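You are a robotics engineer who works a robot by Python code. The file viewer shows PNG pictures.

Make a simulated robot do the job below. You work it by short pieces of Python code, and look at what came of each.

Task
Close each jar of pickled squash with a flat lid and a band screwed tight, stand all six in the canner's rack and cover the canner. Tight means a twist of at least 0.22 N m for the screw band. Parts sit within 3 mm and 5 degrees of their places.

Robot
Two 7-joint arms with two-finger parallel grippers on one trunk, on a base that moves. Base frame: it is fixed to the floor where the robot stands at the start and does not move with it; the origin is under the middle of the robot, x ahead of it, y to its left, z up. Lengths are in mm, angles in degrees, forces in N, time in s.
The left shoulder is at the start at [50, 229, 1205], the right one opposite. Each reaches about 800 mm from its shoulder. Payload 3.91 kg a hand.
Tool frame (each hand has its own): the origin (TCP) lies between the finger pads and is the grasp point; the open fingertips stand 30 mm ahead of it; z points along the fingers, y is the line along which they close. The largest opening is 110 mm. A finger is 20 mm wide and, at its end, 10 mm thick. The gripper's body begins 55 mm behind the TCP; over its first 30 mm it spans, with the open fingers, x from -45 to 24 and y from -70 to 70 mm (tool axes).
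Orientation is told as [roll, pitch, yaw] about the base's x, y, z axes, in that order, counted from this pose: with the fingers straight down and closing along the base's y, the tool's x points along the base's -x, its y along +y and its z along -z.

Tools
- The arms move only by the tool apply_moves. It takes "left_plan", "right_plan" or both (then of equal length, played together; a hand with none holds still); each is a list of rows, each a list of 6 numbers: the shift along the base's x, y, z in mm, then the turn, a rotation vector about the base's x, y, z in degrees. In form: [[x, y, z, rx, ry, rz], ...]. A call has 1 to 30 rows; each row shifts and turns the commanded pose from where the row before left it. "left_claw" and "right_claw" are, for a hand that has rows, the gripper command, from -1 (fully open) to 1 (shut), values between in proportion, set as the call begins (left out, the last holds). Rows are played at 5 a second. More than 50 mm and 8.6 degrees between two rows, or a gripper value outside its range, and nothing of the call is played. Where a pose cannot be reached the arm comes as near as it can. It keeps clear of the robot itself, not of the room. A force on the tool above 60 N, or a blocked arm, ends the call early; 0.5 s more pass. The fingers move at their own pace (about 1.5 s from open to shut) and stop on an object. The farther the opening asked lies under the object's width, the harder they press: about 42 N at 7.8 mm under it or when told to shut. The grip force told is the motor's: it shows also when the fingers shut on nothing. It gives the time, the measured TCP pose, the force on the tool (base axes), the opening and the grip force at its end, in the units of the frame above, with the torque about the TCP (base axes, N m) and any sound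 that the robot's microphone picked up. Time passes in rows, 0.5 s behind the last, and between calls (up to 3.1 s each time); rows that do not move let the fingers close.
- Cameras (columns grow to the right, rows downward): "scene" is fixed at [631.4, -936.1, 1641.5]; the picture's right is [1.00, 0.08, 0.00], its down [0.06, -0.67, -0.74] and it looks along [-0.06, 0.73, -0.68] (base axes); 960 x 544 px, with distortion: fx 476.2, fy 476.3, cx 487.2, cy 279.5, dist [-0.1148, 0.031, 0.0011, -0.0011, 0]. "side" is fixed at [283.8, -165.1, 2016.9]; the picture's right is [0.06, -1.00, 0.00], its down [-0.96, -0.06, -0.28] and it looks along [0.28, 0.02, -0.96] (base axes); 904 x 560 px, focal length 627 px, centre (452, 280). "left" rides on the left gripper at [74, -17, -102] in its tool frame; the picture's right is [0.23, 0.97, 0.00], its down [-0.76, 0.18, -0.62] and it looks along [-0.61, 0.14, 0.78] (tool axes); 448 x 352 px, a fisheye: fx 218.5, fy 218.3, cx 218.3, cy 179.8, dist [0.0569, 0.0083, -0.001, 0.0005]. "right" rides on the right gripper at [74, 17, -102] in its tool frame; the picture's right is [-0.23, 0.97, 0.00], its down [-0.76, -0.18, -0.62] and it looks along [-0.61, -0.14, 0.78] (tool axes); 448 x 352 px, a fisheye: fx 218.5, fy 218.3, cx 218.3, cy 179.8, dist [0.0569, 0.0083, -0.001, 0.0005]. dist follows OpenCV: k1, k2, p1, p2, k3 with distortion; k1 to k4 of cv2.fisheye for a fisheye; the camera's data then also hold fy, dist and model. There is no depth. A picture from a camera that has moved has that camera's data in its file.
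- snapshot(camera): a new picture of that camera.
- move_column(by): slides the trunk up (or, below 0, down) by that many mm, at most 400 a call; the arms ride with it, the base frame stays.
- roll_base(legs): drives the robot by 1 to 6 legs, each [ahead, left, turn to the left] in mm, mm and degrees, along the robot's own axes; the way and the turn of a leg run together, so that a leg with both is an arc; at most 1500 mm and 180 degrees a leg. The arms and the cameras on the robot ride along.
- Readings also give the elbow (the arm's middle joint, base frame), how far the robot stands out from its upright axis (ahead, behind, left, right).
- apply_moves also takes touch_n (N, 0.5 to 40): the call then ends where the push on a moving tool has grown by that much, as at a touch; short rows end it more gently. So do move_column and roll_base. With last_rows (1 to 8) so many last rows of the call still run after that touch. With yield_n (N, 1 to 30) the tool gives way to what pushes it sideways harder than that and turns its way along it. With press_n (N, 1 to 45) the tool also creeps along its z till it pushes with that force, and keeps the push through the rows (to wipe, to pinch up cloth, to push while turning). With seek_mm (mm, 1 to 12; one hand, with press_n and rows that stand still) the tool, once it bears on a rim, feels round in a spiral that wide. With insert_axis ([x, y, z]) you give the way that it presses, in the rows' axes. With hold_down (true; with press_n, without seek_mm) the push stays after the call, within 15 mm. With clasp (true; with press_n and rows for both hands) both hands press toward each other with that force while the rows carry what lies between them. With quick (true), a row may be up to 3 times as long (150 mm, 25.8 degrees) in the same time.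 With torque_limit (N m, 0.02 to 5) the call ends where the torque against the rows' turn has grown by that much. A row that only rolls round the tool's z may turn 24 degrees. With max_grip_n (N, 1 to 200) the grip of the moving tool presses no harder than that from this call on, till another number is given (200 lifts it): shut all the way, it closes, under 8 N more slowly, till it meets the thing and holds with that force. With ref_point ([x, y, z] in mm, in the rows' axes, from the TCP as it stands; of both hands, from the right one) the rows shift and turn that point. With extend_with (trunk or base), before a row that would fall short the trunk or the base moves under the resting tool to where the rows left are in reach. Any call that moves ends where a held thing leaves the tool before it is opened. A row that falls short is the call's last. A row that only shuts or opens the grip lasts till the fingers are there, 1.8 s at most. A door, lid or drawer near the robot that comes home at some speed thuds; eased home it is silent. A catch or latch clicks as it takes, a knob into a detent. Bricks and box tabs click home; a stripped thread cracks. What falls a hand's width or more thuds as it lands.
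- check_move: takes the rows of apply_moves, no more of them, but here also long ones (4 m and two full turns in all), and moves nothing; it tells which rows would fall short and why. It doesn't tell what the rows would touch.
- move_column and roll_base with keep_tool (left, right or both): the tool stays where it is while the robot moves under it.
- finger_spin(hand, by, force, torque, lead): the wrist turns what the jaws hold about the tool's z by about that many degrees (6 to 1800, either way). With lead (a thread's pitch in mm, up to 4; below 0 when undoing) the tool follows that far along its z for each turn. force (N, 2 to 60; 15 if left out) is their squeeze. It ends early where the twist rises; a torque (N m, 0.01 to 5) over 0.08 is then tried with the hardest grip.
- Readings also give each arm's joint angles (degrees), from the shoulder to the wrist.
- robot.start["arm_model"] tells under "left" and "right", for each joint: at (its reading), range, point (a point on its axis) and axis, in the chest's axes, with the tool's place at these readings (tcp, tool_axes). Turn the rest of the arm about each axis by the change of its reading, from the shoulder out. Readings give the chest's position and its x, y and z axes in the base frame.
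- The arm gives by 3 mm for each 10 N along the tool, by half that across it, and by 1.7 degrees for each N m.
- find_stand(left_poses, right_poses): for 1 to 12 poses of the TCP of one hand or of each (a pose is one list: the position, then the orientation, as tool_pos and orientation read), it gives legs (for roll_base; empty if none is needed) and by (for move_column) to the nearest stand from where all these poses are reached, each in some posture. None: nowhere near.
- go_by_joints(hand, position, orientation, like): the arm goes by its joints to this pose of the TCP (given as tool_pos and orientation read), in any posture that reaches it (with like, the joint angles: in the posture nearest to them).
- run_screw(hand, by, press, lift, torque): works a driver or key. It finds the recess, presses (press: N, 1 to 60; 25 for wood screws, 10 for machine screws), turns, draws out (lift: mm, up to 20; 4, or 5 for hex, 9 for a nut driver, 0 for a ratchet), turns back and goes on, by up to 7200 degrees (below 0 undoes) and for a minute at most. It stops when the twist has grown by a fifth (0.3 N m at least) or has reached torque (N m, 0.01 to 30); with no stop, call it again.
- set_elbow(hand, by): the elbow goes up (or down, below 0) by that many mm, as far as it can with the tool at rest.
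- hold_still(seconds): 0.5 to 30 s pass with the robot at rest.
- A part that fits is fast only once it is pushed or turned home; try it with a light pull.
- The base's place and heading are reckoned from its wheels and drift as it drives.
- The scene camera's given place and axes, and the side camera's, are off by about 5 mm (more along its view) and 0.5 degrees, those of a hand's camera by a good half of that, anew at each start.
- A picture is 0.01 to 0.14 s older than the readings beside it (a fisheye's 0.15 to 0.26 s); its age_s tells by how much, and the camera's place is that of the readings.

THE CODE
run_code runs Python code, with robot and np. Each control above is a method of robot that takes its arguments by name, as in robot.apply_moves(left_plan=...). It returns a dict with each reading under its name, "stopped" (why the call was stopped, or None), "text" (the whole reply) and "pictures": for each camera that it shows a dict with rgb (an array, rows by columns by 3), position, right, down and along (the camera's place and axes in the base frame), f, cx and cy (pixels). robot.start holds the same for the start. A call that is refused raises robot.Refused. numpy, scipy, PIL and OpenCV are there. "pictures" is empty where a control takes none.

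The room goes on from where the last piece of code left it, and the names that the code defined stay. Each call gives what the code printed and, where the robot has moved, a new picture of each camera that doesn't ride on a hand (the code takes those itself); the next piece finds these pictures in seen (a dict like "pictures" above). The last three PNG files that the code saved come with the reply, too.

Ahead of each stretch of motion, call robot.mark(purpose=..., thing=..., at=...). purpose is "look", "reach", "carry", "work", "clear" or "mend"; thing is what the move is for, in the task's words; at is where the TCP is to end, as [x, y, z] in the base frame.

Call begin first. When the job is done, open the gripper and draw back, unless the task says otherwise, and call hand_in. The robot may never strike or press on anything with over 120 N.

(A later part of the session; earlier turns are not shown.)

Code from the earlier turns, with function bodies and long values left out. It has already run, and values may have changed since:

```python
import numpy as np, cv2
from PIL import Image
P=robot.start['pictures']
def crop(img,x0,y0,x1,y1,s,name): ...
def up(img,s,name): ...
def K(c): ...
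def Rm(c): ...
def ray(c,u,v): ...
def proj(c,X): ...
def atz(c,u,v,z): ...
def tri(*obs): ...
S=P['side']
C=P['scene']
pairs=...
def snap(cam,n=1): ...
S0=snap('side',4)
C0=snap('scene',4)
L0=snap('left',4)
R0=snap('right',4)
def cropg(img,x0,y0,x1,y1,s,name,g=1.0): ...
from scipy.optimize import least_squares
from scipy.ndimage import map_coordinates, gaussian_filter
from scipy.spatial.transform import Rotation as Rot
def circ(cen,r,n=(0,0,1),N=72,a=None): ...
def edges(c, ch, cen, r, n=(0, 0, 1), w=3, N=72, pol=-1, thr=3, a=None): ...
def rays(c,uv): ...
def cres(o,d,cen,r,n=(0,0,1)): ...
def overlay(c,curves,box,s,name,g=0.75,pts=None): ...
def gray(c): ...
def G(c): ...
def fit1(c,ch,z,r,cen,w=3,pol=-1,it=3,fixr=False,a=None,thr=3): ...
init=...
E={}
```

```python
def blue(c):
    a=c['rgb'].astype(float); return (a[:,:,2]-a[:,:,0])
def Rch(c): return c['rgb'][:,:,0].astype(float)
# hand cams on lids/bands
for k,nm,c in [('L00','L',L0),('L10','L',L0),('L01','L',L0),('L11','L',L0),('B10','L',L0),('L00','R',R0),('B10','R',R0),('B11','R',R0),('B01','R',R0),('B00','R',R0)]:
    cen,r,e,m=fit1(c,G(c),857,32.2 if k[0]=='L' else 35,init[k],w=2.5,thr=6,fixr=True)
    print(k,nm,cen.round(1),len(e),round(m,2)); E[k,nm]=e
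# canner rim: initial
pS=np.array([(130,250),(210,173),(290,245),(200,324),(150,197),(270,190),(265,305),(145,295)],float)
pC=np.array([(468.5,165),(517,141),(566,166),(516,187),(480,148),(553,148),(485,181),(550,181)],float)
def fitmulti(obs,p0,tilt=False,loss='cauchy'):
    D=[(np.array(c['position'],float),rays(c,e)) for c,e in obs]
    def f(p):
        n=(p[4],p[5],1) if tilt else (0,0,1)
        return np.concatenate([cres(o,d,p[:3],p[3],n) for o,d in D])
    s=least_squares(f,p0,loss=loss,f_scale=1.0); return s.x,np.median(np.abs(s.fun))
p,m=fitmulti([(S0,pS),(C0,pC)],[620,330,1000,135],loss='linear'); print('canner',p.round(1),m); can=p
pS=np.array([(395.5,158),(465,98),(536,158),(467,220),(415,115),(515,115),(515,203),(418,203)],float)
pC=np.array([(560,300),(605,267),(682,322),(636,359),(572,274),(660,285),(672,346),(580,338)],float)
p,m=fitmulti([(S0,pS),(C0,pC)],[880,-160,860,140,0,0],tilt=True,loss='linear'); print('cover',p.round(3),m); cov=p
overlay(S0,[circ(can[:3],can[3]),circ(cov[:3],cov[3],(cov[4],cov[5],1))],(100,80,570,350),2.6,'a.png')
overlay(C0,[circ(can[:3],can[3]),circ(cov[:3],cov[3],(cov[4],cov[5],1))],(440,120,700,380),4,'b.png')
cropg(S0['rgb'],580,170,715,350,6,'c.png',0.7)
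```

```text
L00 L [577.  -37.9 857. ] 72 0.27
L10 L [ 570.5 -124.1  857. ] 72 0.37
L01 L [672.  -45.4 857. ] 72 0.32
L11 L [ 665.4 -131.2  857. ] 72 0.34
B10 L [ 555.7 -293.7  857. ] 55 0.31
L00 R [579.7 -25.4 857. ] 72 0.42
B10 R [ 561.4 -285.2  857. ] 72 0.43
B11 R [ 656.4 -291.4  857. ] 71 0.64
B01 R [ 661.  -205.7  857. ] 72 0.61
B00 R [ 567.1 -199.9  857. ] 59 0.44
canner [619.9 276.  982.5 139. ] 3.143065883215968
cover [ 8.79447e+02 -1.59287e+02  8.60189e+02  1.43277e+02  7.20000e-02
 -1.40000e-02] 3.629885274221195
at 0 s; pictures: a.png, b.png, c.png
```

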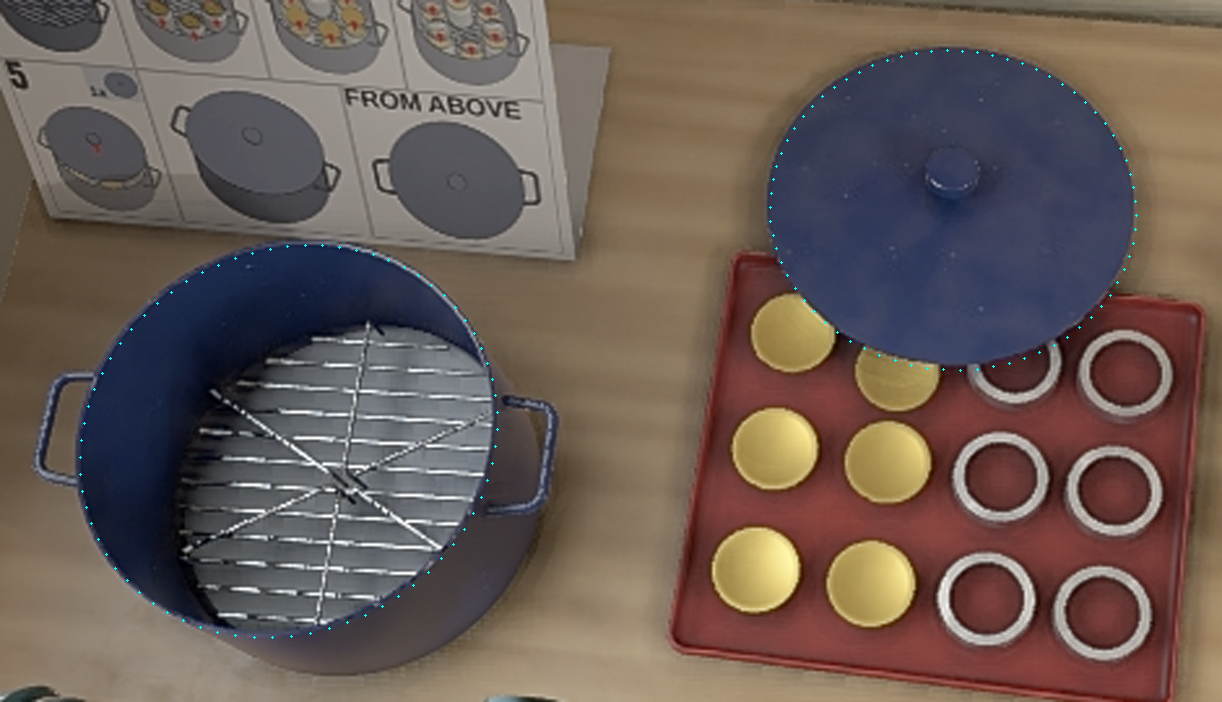

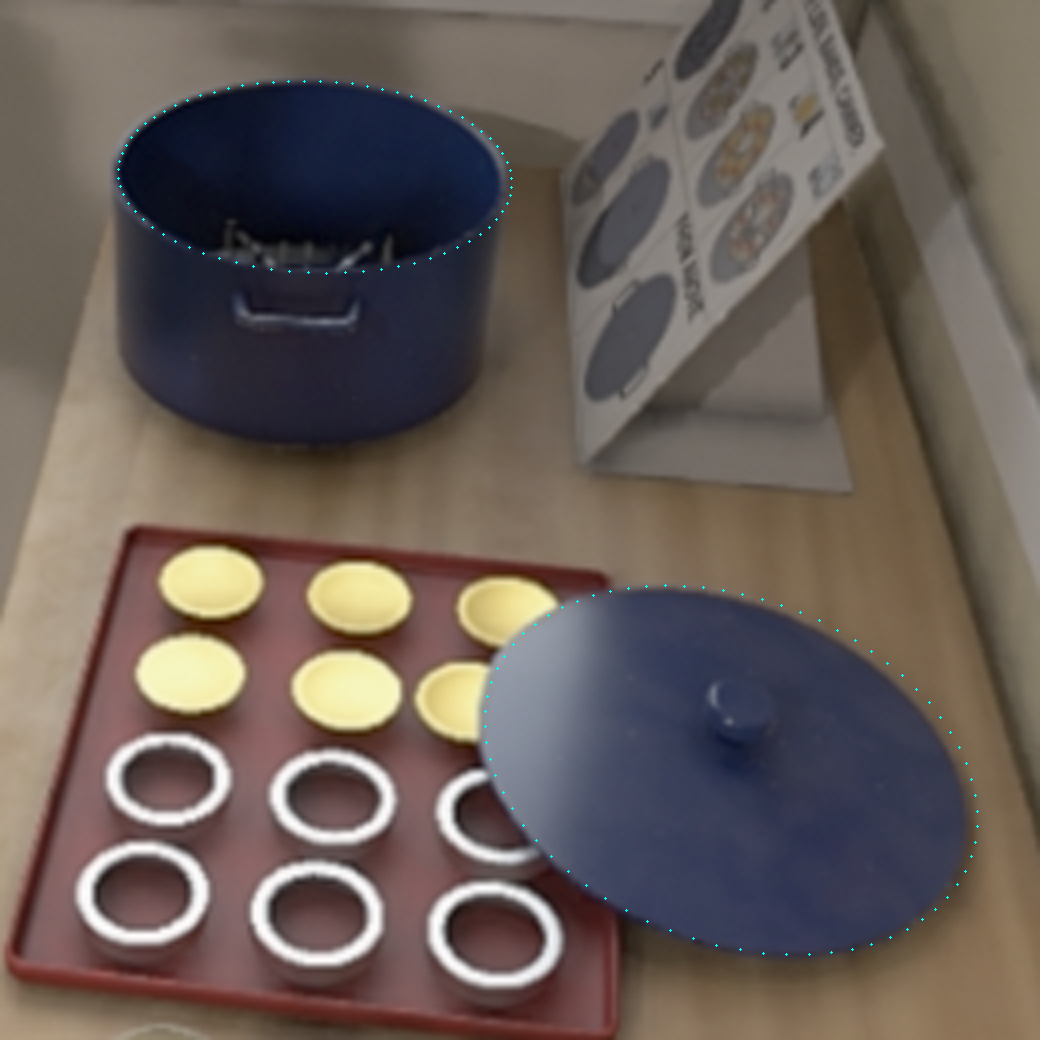

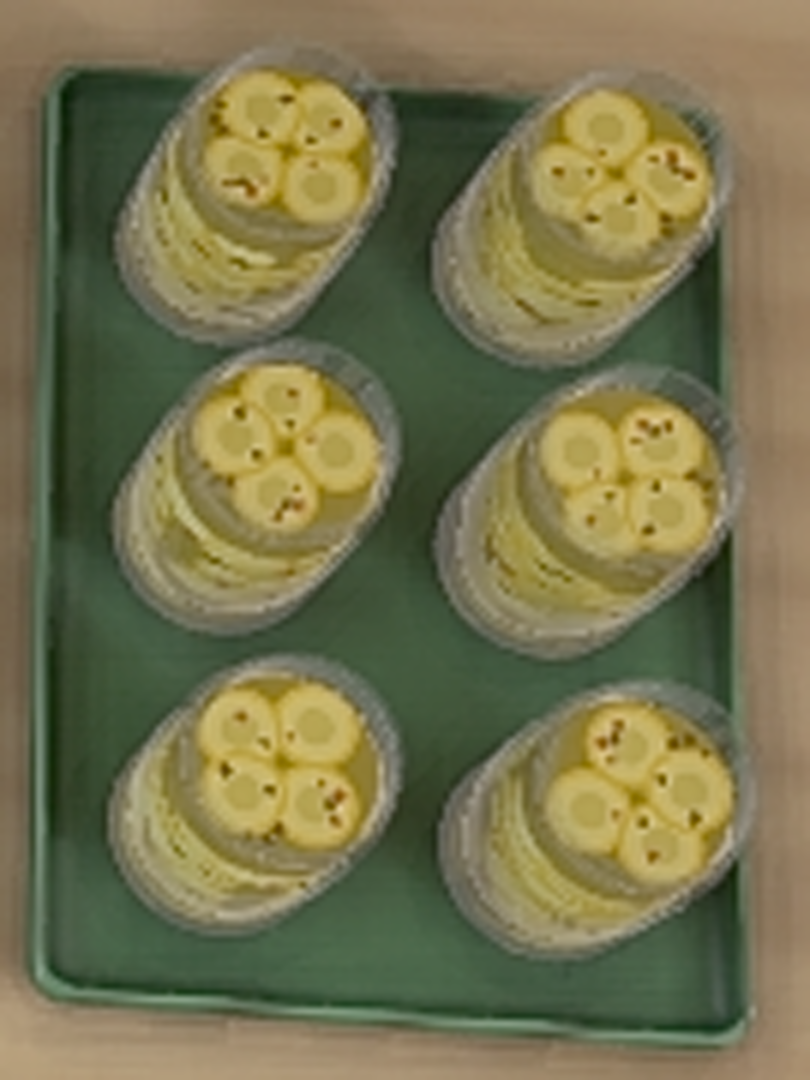

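```python
def adj(c,x):
    # x: 3 translation (cam frame, mm), 3 rotation (cam frame, deg)
    R=Rm(c); d=dict(c); R2=Rot.from_rotvec(np.radians(x[3:])).as_matrix().T@R
    d['position']=np.array(c['position'],float)+R.T@x[:3]; d['right'],d['down'],d['along']=R2; return d
def camrays(c,uv): return rays(c,uv)@Rm(c).T
def ortho(c):
    d=dict(c); U,_,V=np.linalg.svd(Rm(c)); d['right'],d['down'],d['along']=U@V; return d
S0,C0,L0,R0=[ortho(c) for c in (S0,C0,L0,R0)]
cams={'S':S0,'C':C0,'L':L0,'R':R0}
# cover and canner edges
for nm,c in (('S',S0),('C',C0)):
    E['cov',nm]=edges(c,blue(c),cov[:3],cov[3],(cov[4],cov[5],1),w=4,N=120,thr=4)
    print(len(E['cov',nm]))
e=edges(S0,blue(S0),can[:3],can[3],w=4,N=120,thr=5,a=np.radians(np.linspace(-50,160,70))); E['can','S']=e
e=edges(C0,blue(C0),can[:3],can[3],w=4,N=120,thr=5,a=np.radians(np.linspace(0,180,70))); E['can','C']=e
print(len(E['can','S']),len(E['can','C']))
overlay(S0,[],(100,80,570,350),2.6,'a.png',pts=np.vstack([E['cov','S'],E['can','S']]))
overlay(C0,[],(440,120,700,380),4,'b.png',pts=np.vstack([E['cov','C'],E['can','C']]))
a=overlay(S0,[],(270,340,420,490),4,None); b=overlay(S0,[],(490,350,640,500),4,None)
c_=overlay(C0,[],(330,80,430,180),6,None); d=overlay(C0,[],(300,195,400,295),6,None)
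Image.fromarray(np.vstack([np.hstack([a,b]),np.hstack([c_,d])])).save('c.png')
```

```text
120
120
70 70
at 0 s; pictures: a.png, b.png, c.png
```

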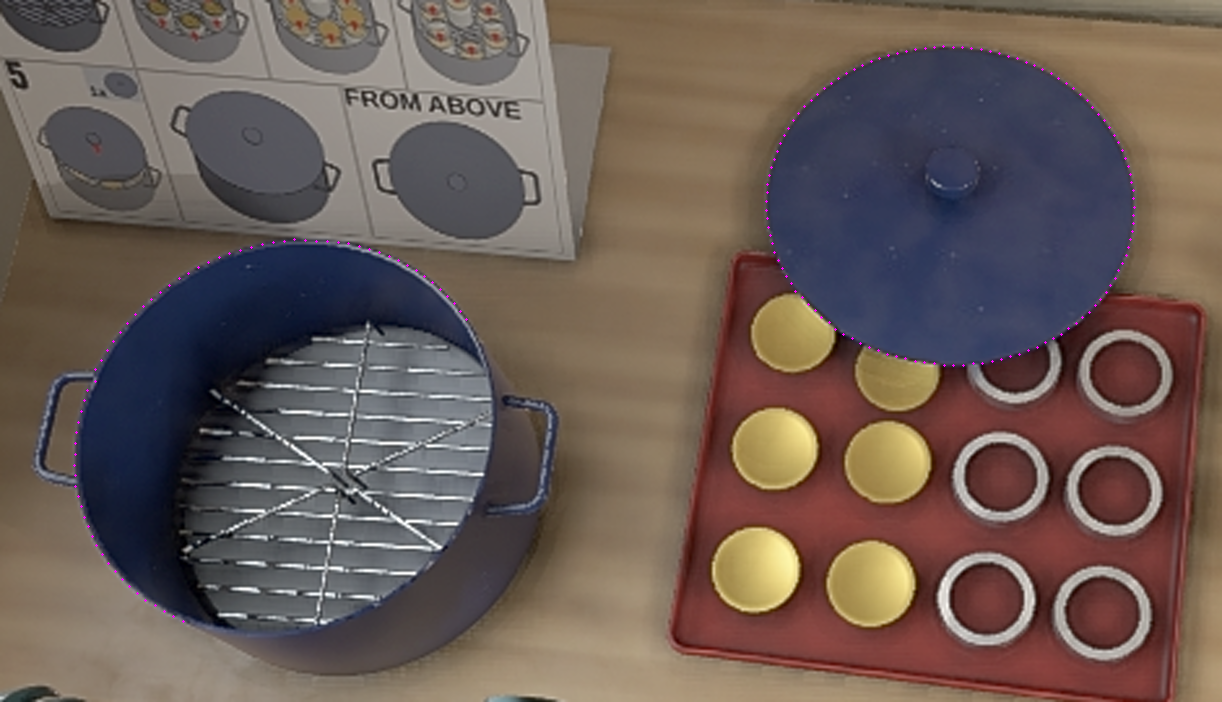

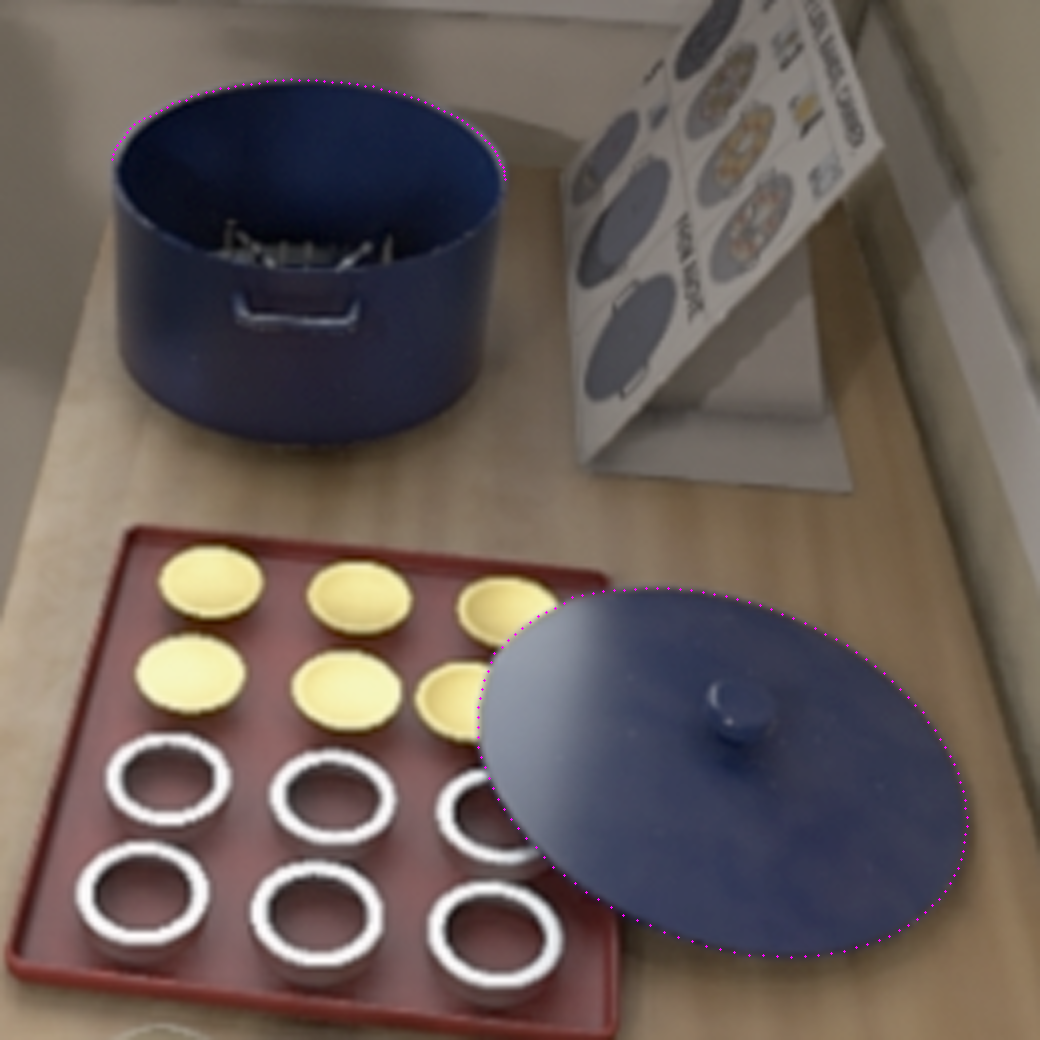

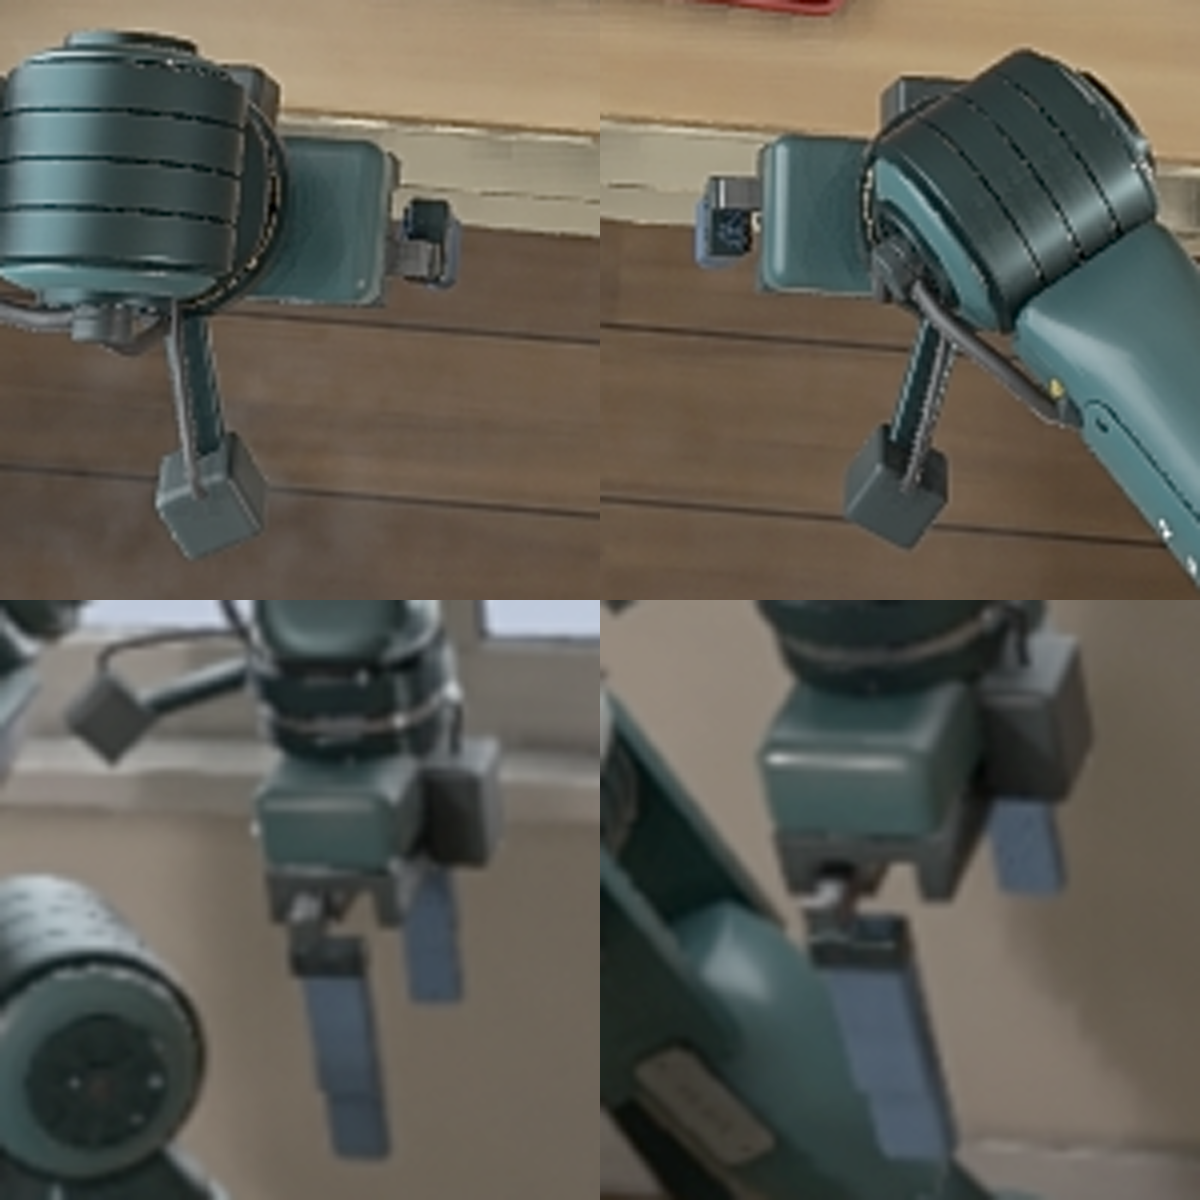

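```python
R_DOWN=np.diag([-1.,1,-1])
def ori2R(o): return Rot.from_euler('xyz',o,degrees=True).as_matrix()@R_DOWN
def R2ori(R): return Rot.from_matrix(R@R_DOWN.T).as_euler('xyz',degrees=True)
st=robot.start
def T(st,h): return np.array(st[h+'_tool_pos'],float),ori2R(st[h+'_orientation'])
def fingers(p,R,op):
    out=[]
    for s in (-1,1):
        for y in (op/2,op/2+10):
            for x in (-10,10):
                out+= [[x,s*y,z] for z in np.linspace(30,-20,11)]
            out+=[[x,s*y,30] for x in np.linspace(-10,10,9)]
    return p+np.array(out)@R.T
pl,Rl=T(st,'left'); pr,Rr=T(st,'right')
for nm,c,(p,R) in (('l',L0,(pl,Rl)),('r',R0,(pr,Rr))):
    print(nm,R.T@(c['position']-p),(Rm(c)@R).round(4))
a=overlay(L0,[fingers(pl,Rl,109.8)],(70,105,150,205),7,None); b=overlay(L0,[fingers(pl,Rl,109.8)],(265,140,345,240),7,None)
Image.fromarray(np.hstack([a,b])).save('a.png')
a=overlay(R0,[fingers(pr,Rr,109.7)],(90,140,170,240),7,None); b=overlay(R0,[fingers(pr,Rr,109.7)],(285,105,365,205),7,None)
Image.fromarray(np.hstack([a,b])).save('b.png')
c_=overlay(C0,[fingers(pl,Rl,109.8)],(330,80,430,180),6,None); d=overlay(C0,[fingers(pr,Rr,109.7)],(300,195,400,295),6,None)
Image.fromarray(np.hstack([c_,d])).save('c.png')
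```

```text
l [  73.60642324  -16.67186731 -101.47168717] [[ 2.267e-01  9.740e-01  6.000e-04]
 [-7.608e-01  1.775e-01 -6.243e-01]
 [-6.081e-01  1.411e-01  7.812e-01]]
r [  73.51907173   17.71893249 -103.7595563 ] [[-0.2257  0.9742 -0.003 ]
 [-0.7627 -0.1786 -0.6216]
 [-0.6061 -0.138   0.7833]]
at 0 s; pictures: a.png, b.png, c.png
```

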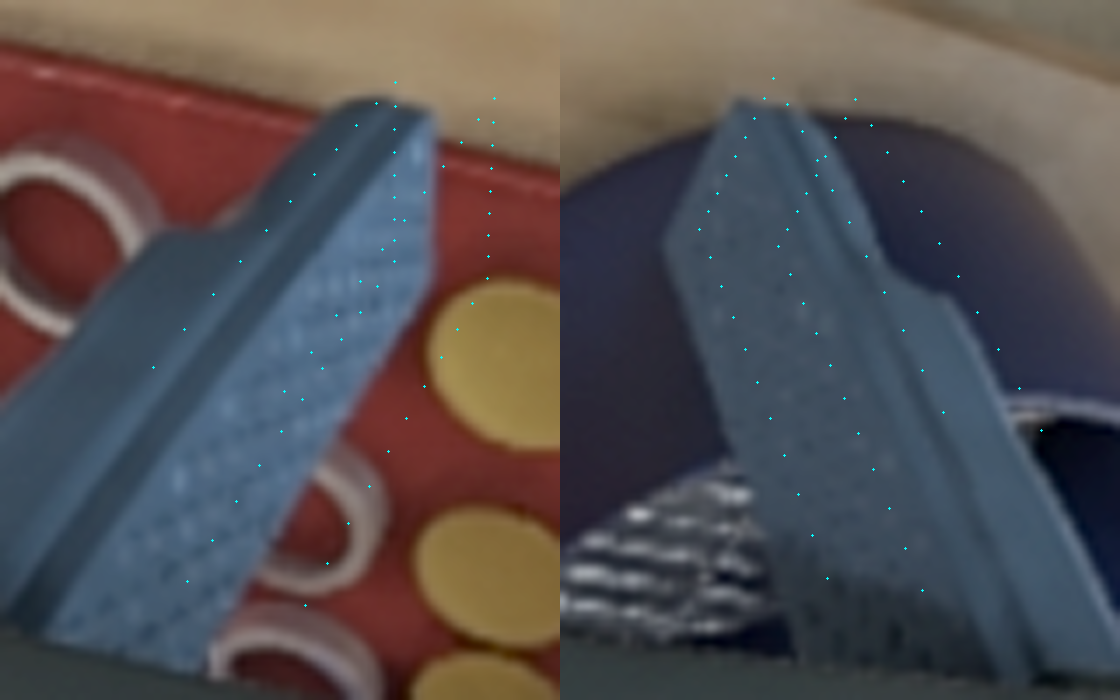

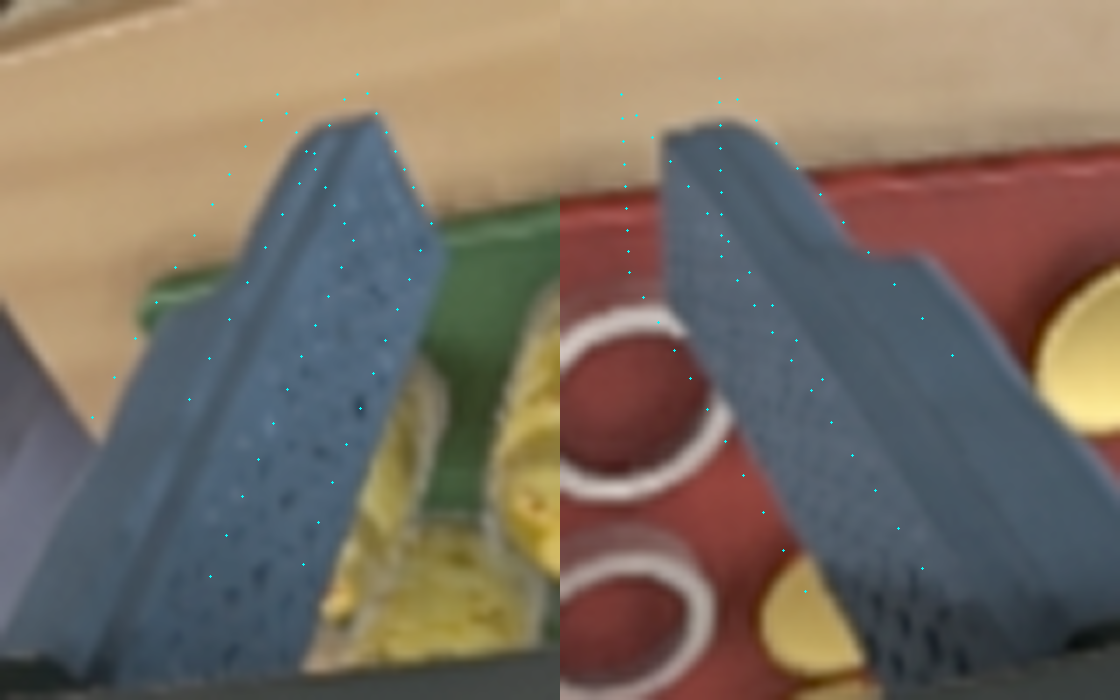

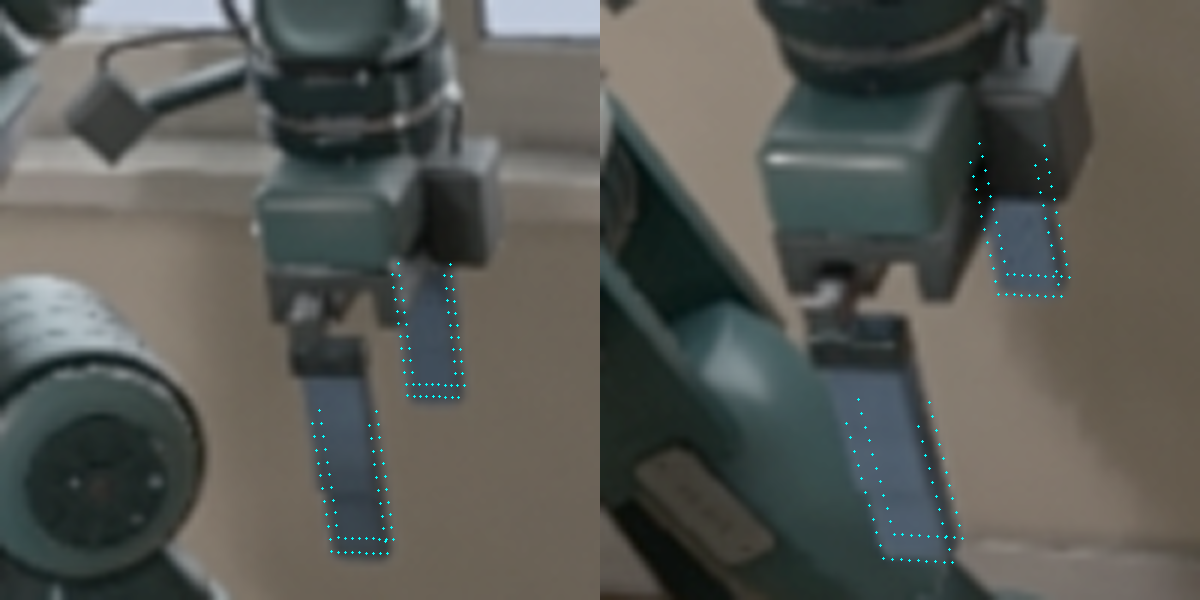

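```python
r=robot.snapshot(camera='left'); print(r.keys()); print(r['text'][:600])
pl,Rl=T(st,'left'); pr,Rr=T(st,'right')
tipobs={'L':[((10,-55,30),(131.7,121.0)),((-10,-55,30),(131.4,145.3)),((10,55,30),(290.0,153.6)),((-10,55,30),(279.3,173.9))],
 'R':[((10,-55,30),(143.6,155.7)),((-10,-55,30),(153.0,175.6)),((10,55,30),(299.0,123.9)),((-10,55,30),(299.3,147.4))]}
fixobs=[('C',pl+Rl@np.array([0,-65,30]),(390.1,172.6)),('C',pl+Rl@np.array([0,55,30]),(402.4,146.3)),('C',pr+Rr@np.array([0,-65,30]),(352.1,287.6)),('C',pr+Rr@np.array([0,55,30]),(371.3,243.4))]
names=list(init)
CR={(k,n):camrays(cams[n],e) for (k,n),e in E.items()}
def unpack(x):
    cx={n:x[6*i:6*i+6] for i,n in enumerate('SCLR')}; o=24
    zl,zb,rl,rb=x[o:o+4]; o+=4; O={}
    for k in names:
        O[k]=([x[o],x[o+1],zl if k[0]=='L' else zb],rl if k[0]=='L' else rb,(0,0,1)); o+=2
    O['can']=(x[o:o+3],x[o+3],(0,0,1)); o+=4
    O['cov']=(x[o:o+3],x[o+3],(x[o+4],x[o+5],1)); o+=6
    return cx,O,x[o:]
def res(x):
    cx,O,ex=unpack(x); cc={n:adj(cams[n],cx[n]) for n in cx}; out=[]
    for (k,n),d in CR.items():
        c=cc[n]; sig={'S':1.,'C':1.5,'L':1.5,'R':1.5}[n]
        out.append(cres(c['position'],d@Rm(c),*O[k])/sig*min(1,np.sqrt(15/len(d))))
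    for n,(p,R) in (('L',(pl,Rl)),('R',(pr,Rr))):
        for X,uv in tipobs[n]:
            X=np.array(X,float); X[1]+=np.sign(X[1])*ex[0]; X[2]+=ex[1]
            out.append((proj(cc[n],p+R@X)[0]-uv)/1.0)
    for n,X,uv in fixobs: out.append((proj(cc[n],X)[0]-uv)/0.7)
    a=np.concatenate(out); a=np.sign(a)*np.sqrt(np.log1p(a*a/2)*2)
    pri=[cx[n]/np.array(([4,4,6,.35,.35,.35] if n in 'SC' else [2.5,2.5,3,.25,.25,.25])) for n in 'SCLR']
    return np.concatenate([a,*pri,ex/np.array([1,1.5])])
x0=np.r_[np.zeros(24),858,857,32.2,35,np.array([init[k] for k in names]).ravel(),can,cov,0,0]
s=least_squares(res,x0); cx,O,ex=unpack(s.x)
np.set_printoptions(suppress=True,linewidth=160,precision=2)
for n in cx: print(n,cx[n])
for k in O: print(k,np.round(O[k][0],1),round(O[k][1],1),np.round(O[k][2],3))
print(ex)
Sa=adj(S0,cx['S']); Ca=adj(C0,cx['C']); La=adj(L0,cx['L']); Ra=adj(R0,cx['R'])
pairs={'knob':((466.3,145.5),(625,296)),'gcorner':((703,342),(436.5,499)),'gc2':((587,335),(455,391)),'rc':((551,352),(443,362)),'rc2':((359,328),(472.5,252)),'rc3':((563,197),(594,379)),'tab':((738,397),(373,540)),
'flag1':((612,31),(768,352)),'flag2':((383,17),(706,212)),'card1':((321,180),(584.5,236.5)),'card2':((335,98),(652,242)),'card3':((304,34),(660.5,157))}
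for k,(a,b) in pairs.items(): print(k,tri((Sa,*a),(Ca,*b)))
jS=[(580+283/6,170+758/6),(580+288/6,170+448/6),(580+288/6,170+145/6),(580+638/6,170+795/6),(580+628/6,170+480/6),(580+612/6,170+175/6)]
jC=[(430+308/6,365+182/6),(430+643/6,365+215/6),(430+985/6,365+243/6),(430+252/6,365+512/6),(430+622/6,365+538/6),(430+1000/6,365+570/6)]
for a,b in zip(jS,jC): print(tri((Sa,a[0]-.42,a[1]-.42),(Ca,b[0]-.42,b[1]-.42)))
cropg(C0['rgb'],200,180,450,480,3.5,'a.png',0.6)
cropg(S0['rgb'],230,380,560,560,3.5,'b.png',0.6)
```

```text
dict_keys(['stopped', 'text', 'taken', 'pictures'])
taken
S [ 0.51  1.08  0.99 -0.19  0.11  0.03]
C [ 1.45 -0.72 -6.01 -0.02 -0.02 -0.16]
L [ 4.71 -0.9   0.45  0.16  0.06 -0.36]
R [-2.5  -2.91  0.03  0.18 -0.09  0.05]
L00 [570.9 -33.3 860.8] 32.1 [0 0 1]
L01 [664.6 -39.9 860.8] 32.1 [0 0 1]
L02 [758.  -46.2 860.8] 32.1 [0 0 1]
L10 [ 565.2 -118.   860.8] 32.1 [0 0 1]
L11 [ 658.9 -124.5  860.8] 32.1 [0 0 1]
L12 [ 731.7 -127.5  860.8] 32.1 [0 0 1]
B00 [ 559.6 -203.   859. ] 35.0 [0 0 1]
B01 [ 653.  -209.2  859. ] 35.0 [0 0 1]
B02 [ 746.8 -215.6  859. ] 35.0 [0 0 1]
B10 [ 553.8 -287.5  859. ] 35.0 [0 0 1]
B11 [ 647.3 -293.8  859. ] 35.0 [0 0 1]
B12 [ 741.  -300.3  859. ] 35.0 [0 0 1]
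can [616.2 272.7 986.3] 139.6 [0 0 1]
cov [ 877.1 -160.3  860.3] 143.8 [ 0.09 -0.01  1.  ]
[ 0.69 -0.27]
knob (array([ 879.7, -161.4,  901.8]), array([0.4, 0.4]))
gcorner (array([ 523.3, -625.6,  853. ]), array([0.3, 0.3]))
gc2 (array([ 525.1, -408.4,  851.1]), array([1., 1.]))
rc (array([ 489.8, -340.5,  851.8]), array([2.2, 2.2]))
rc2 (array([513.6,  21.8, 852.9]), array([1.3, 1.3]))
rc3 (array([ 801.6, -360.3,  855.6]), array([0.4, 0.4]))
tab (array([ 427.5, -694.5,  829.8]), array([0.5, 0.5]))
flag1 (array([1062.9, -418.1, 1033.7]), array([4.2, 4.2]))
flag2 (array([1069. ,    6.7, 1028. ]), array([1., 1.]))
card1 (array([816.3, 130.7, 842.2]), array([0.3, 0.3]))
card2 (array([1004.4,  122.1,  844.2]), array([0.8, 0.8]))
card3 (array([ 967.5,  125.5, 1101.2]), array([0.1, 0.1]))
(array([ 583.3, -463.9,  928.5]), array([0.1, 0.1]))
(array([ 681.9, -467.3,  928.3]), array([0.2, 0.2]))
(array([ 782.2, -469.3,  928.4]), array([0.2, 0.2]))
(array([ 578.2, -569.7,  927.4]), array([0.2, 0.2]))
(array([ 677.5, -570.3,  929.2]), array([0.4, 0.4]))
(array([ 779.3, -570.9,  926.3]), array([0.3, 0.3]))
at 0 s; pictures: a.png, b.png
```

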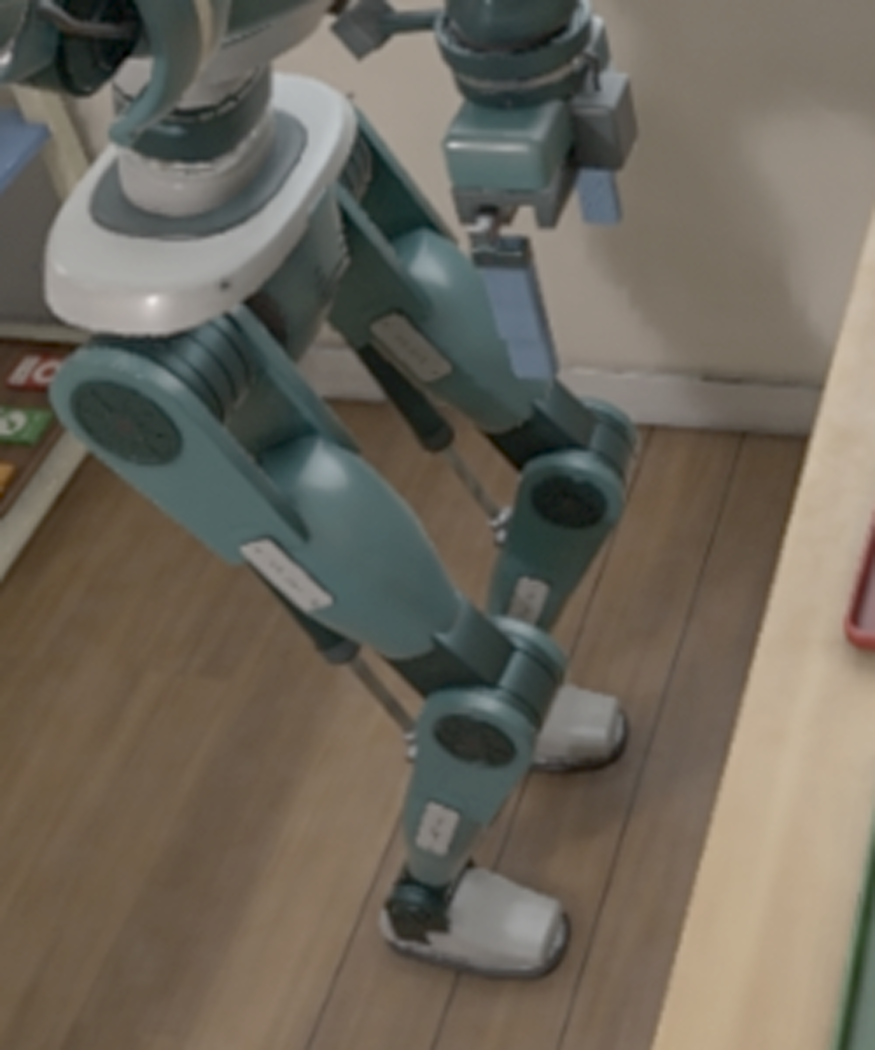

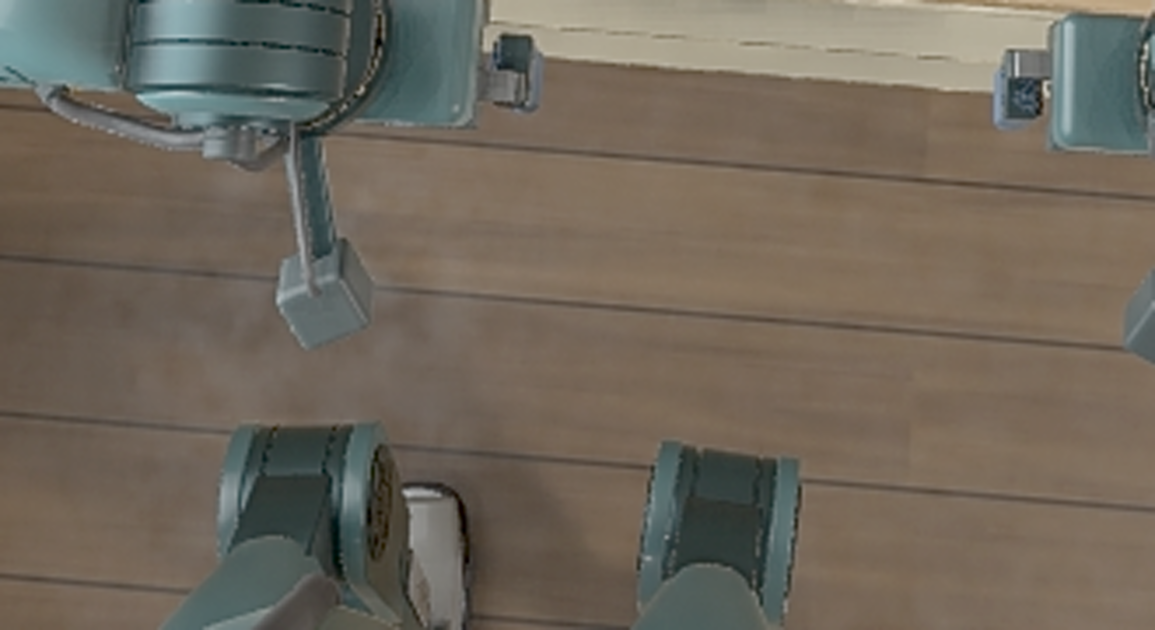

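```python
print('kneeR',tri((Sa,437,509),(Ca,355,364)),'kneeL',tri((Sa,317,501),(Ca,377,300)))
print('toeL',atz(Sa,355,518,20))
for uv in [(312,74),(500,85),(724,100),(737,396),(560,384),(200,355),(66,343)]: print(uv,atz(Sa,*uv,839).round(1))
for uv in [(373,540),(400,440),(440,280),(466,190),(752,540),(700,360),(665,215)]: print(uv,atz(Ca,*uv,839).round(1))
print('shelf',tri((Sa,640,413),(Ra,160,76)))
print('corner',tri((Sa,737.5,396.5),(Ra,73,152)),tri((Sa,65,344),(La,399,172)))
J={'J00':(583.3,-463.9),'J01':(681.9,-467.3),'J02':(782.2,-469.3),'J10':(578.2,-569.7),'J11':(677.5,-570.3),'J12':(779.3,-570.9)}
cur=[]
for k,v in J.items():
    cur+=[circ([*v,942],32,N=40),circ([*v,846],36,N=40)]
overlay(Sa,cur,(580,170,715,350),6,'a.png',0.7)
overlay(Ca,cur,(430,365,640,525),6,'b.png',0.8)
a=overlay(Sa,[],(445,125,490,170),14,None,0.5); b=overlay(Ca,[],(603,277,648,322),14,None,0.5)
Image.fromarray(np.hstack([a,b])).save('c.png')
```

```text
kneeR (array([ 180.9, -139.5,  544.3]), array([3.6, 3.6])) kneeL (array([180.1, 126.7, 540.9]), array([1.4, 1.4]))
toeL [100.8  110.42  20.  ]
(312, 74) [1064.1  179.4  839. ]
(500, 85) [1060.8 -226.   839. ]
(724, 100) [1052.2 -703.6  839. ]
(737, 396) [ 427.7 -689.   839. ]
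(560, 384) [ 430.9 -360.8  839. ]
(200, 355) [446.1 317.8 839. ]
(66, 343) [454.1 575.  839. ]
(373, 540) [ 430.2 -697.1  839. ]
(400, 440) [ 437.  -516.7  839. ]
(440, 280) [443.5 -77.3 839. ]
(466, 190) [459.1 345.8 839. ]
(752, 540) [1046.9 -655.5  839. ]
(700, 360) [1042.1 -281.9  839. ]
(665, 215) [1069.9  266.5  839. ]
shelf (array([ 526.4, -915.8, -691.5]), array([37.5, 37.5]))
corner (array([ 428.8, -694.3,  828.2]), array([0.8, 0.8])) (array([451.9, 577.4, 837.8]), array([0.4, 0.4]))
at 0 s; pictures: a.png, b.png, c.png
```

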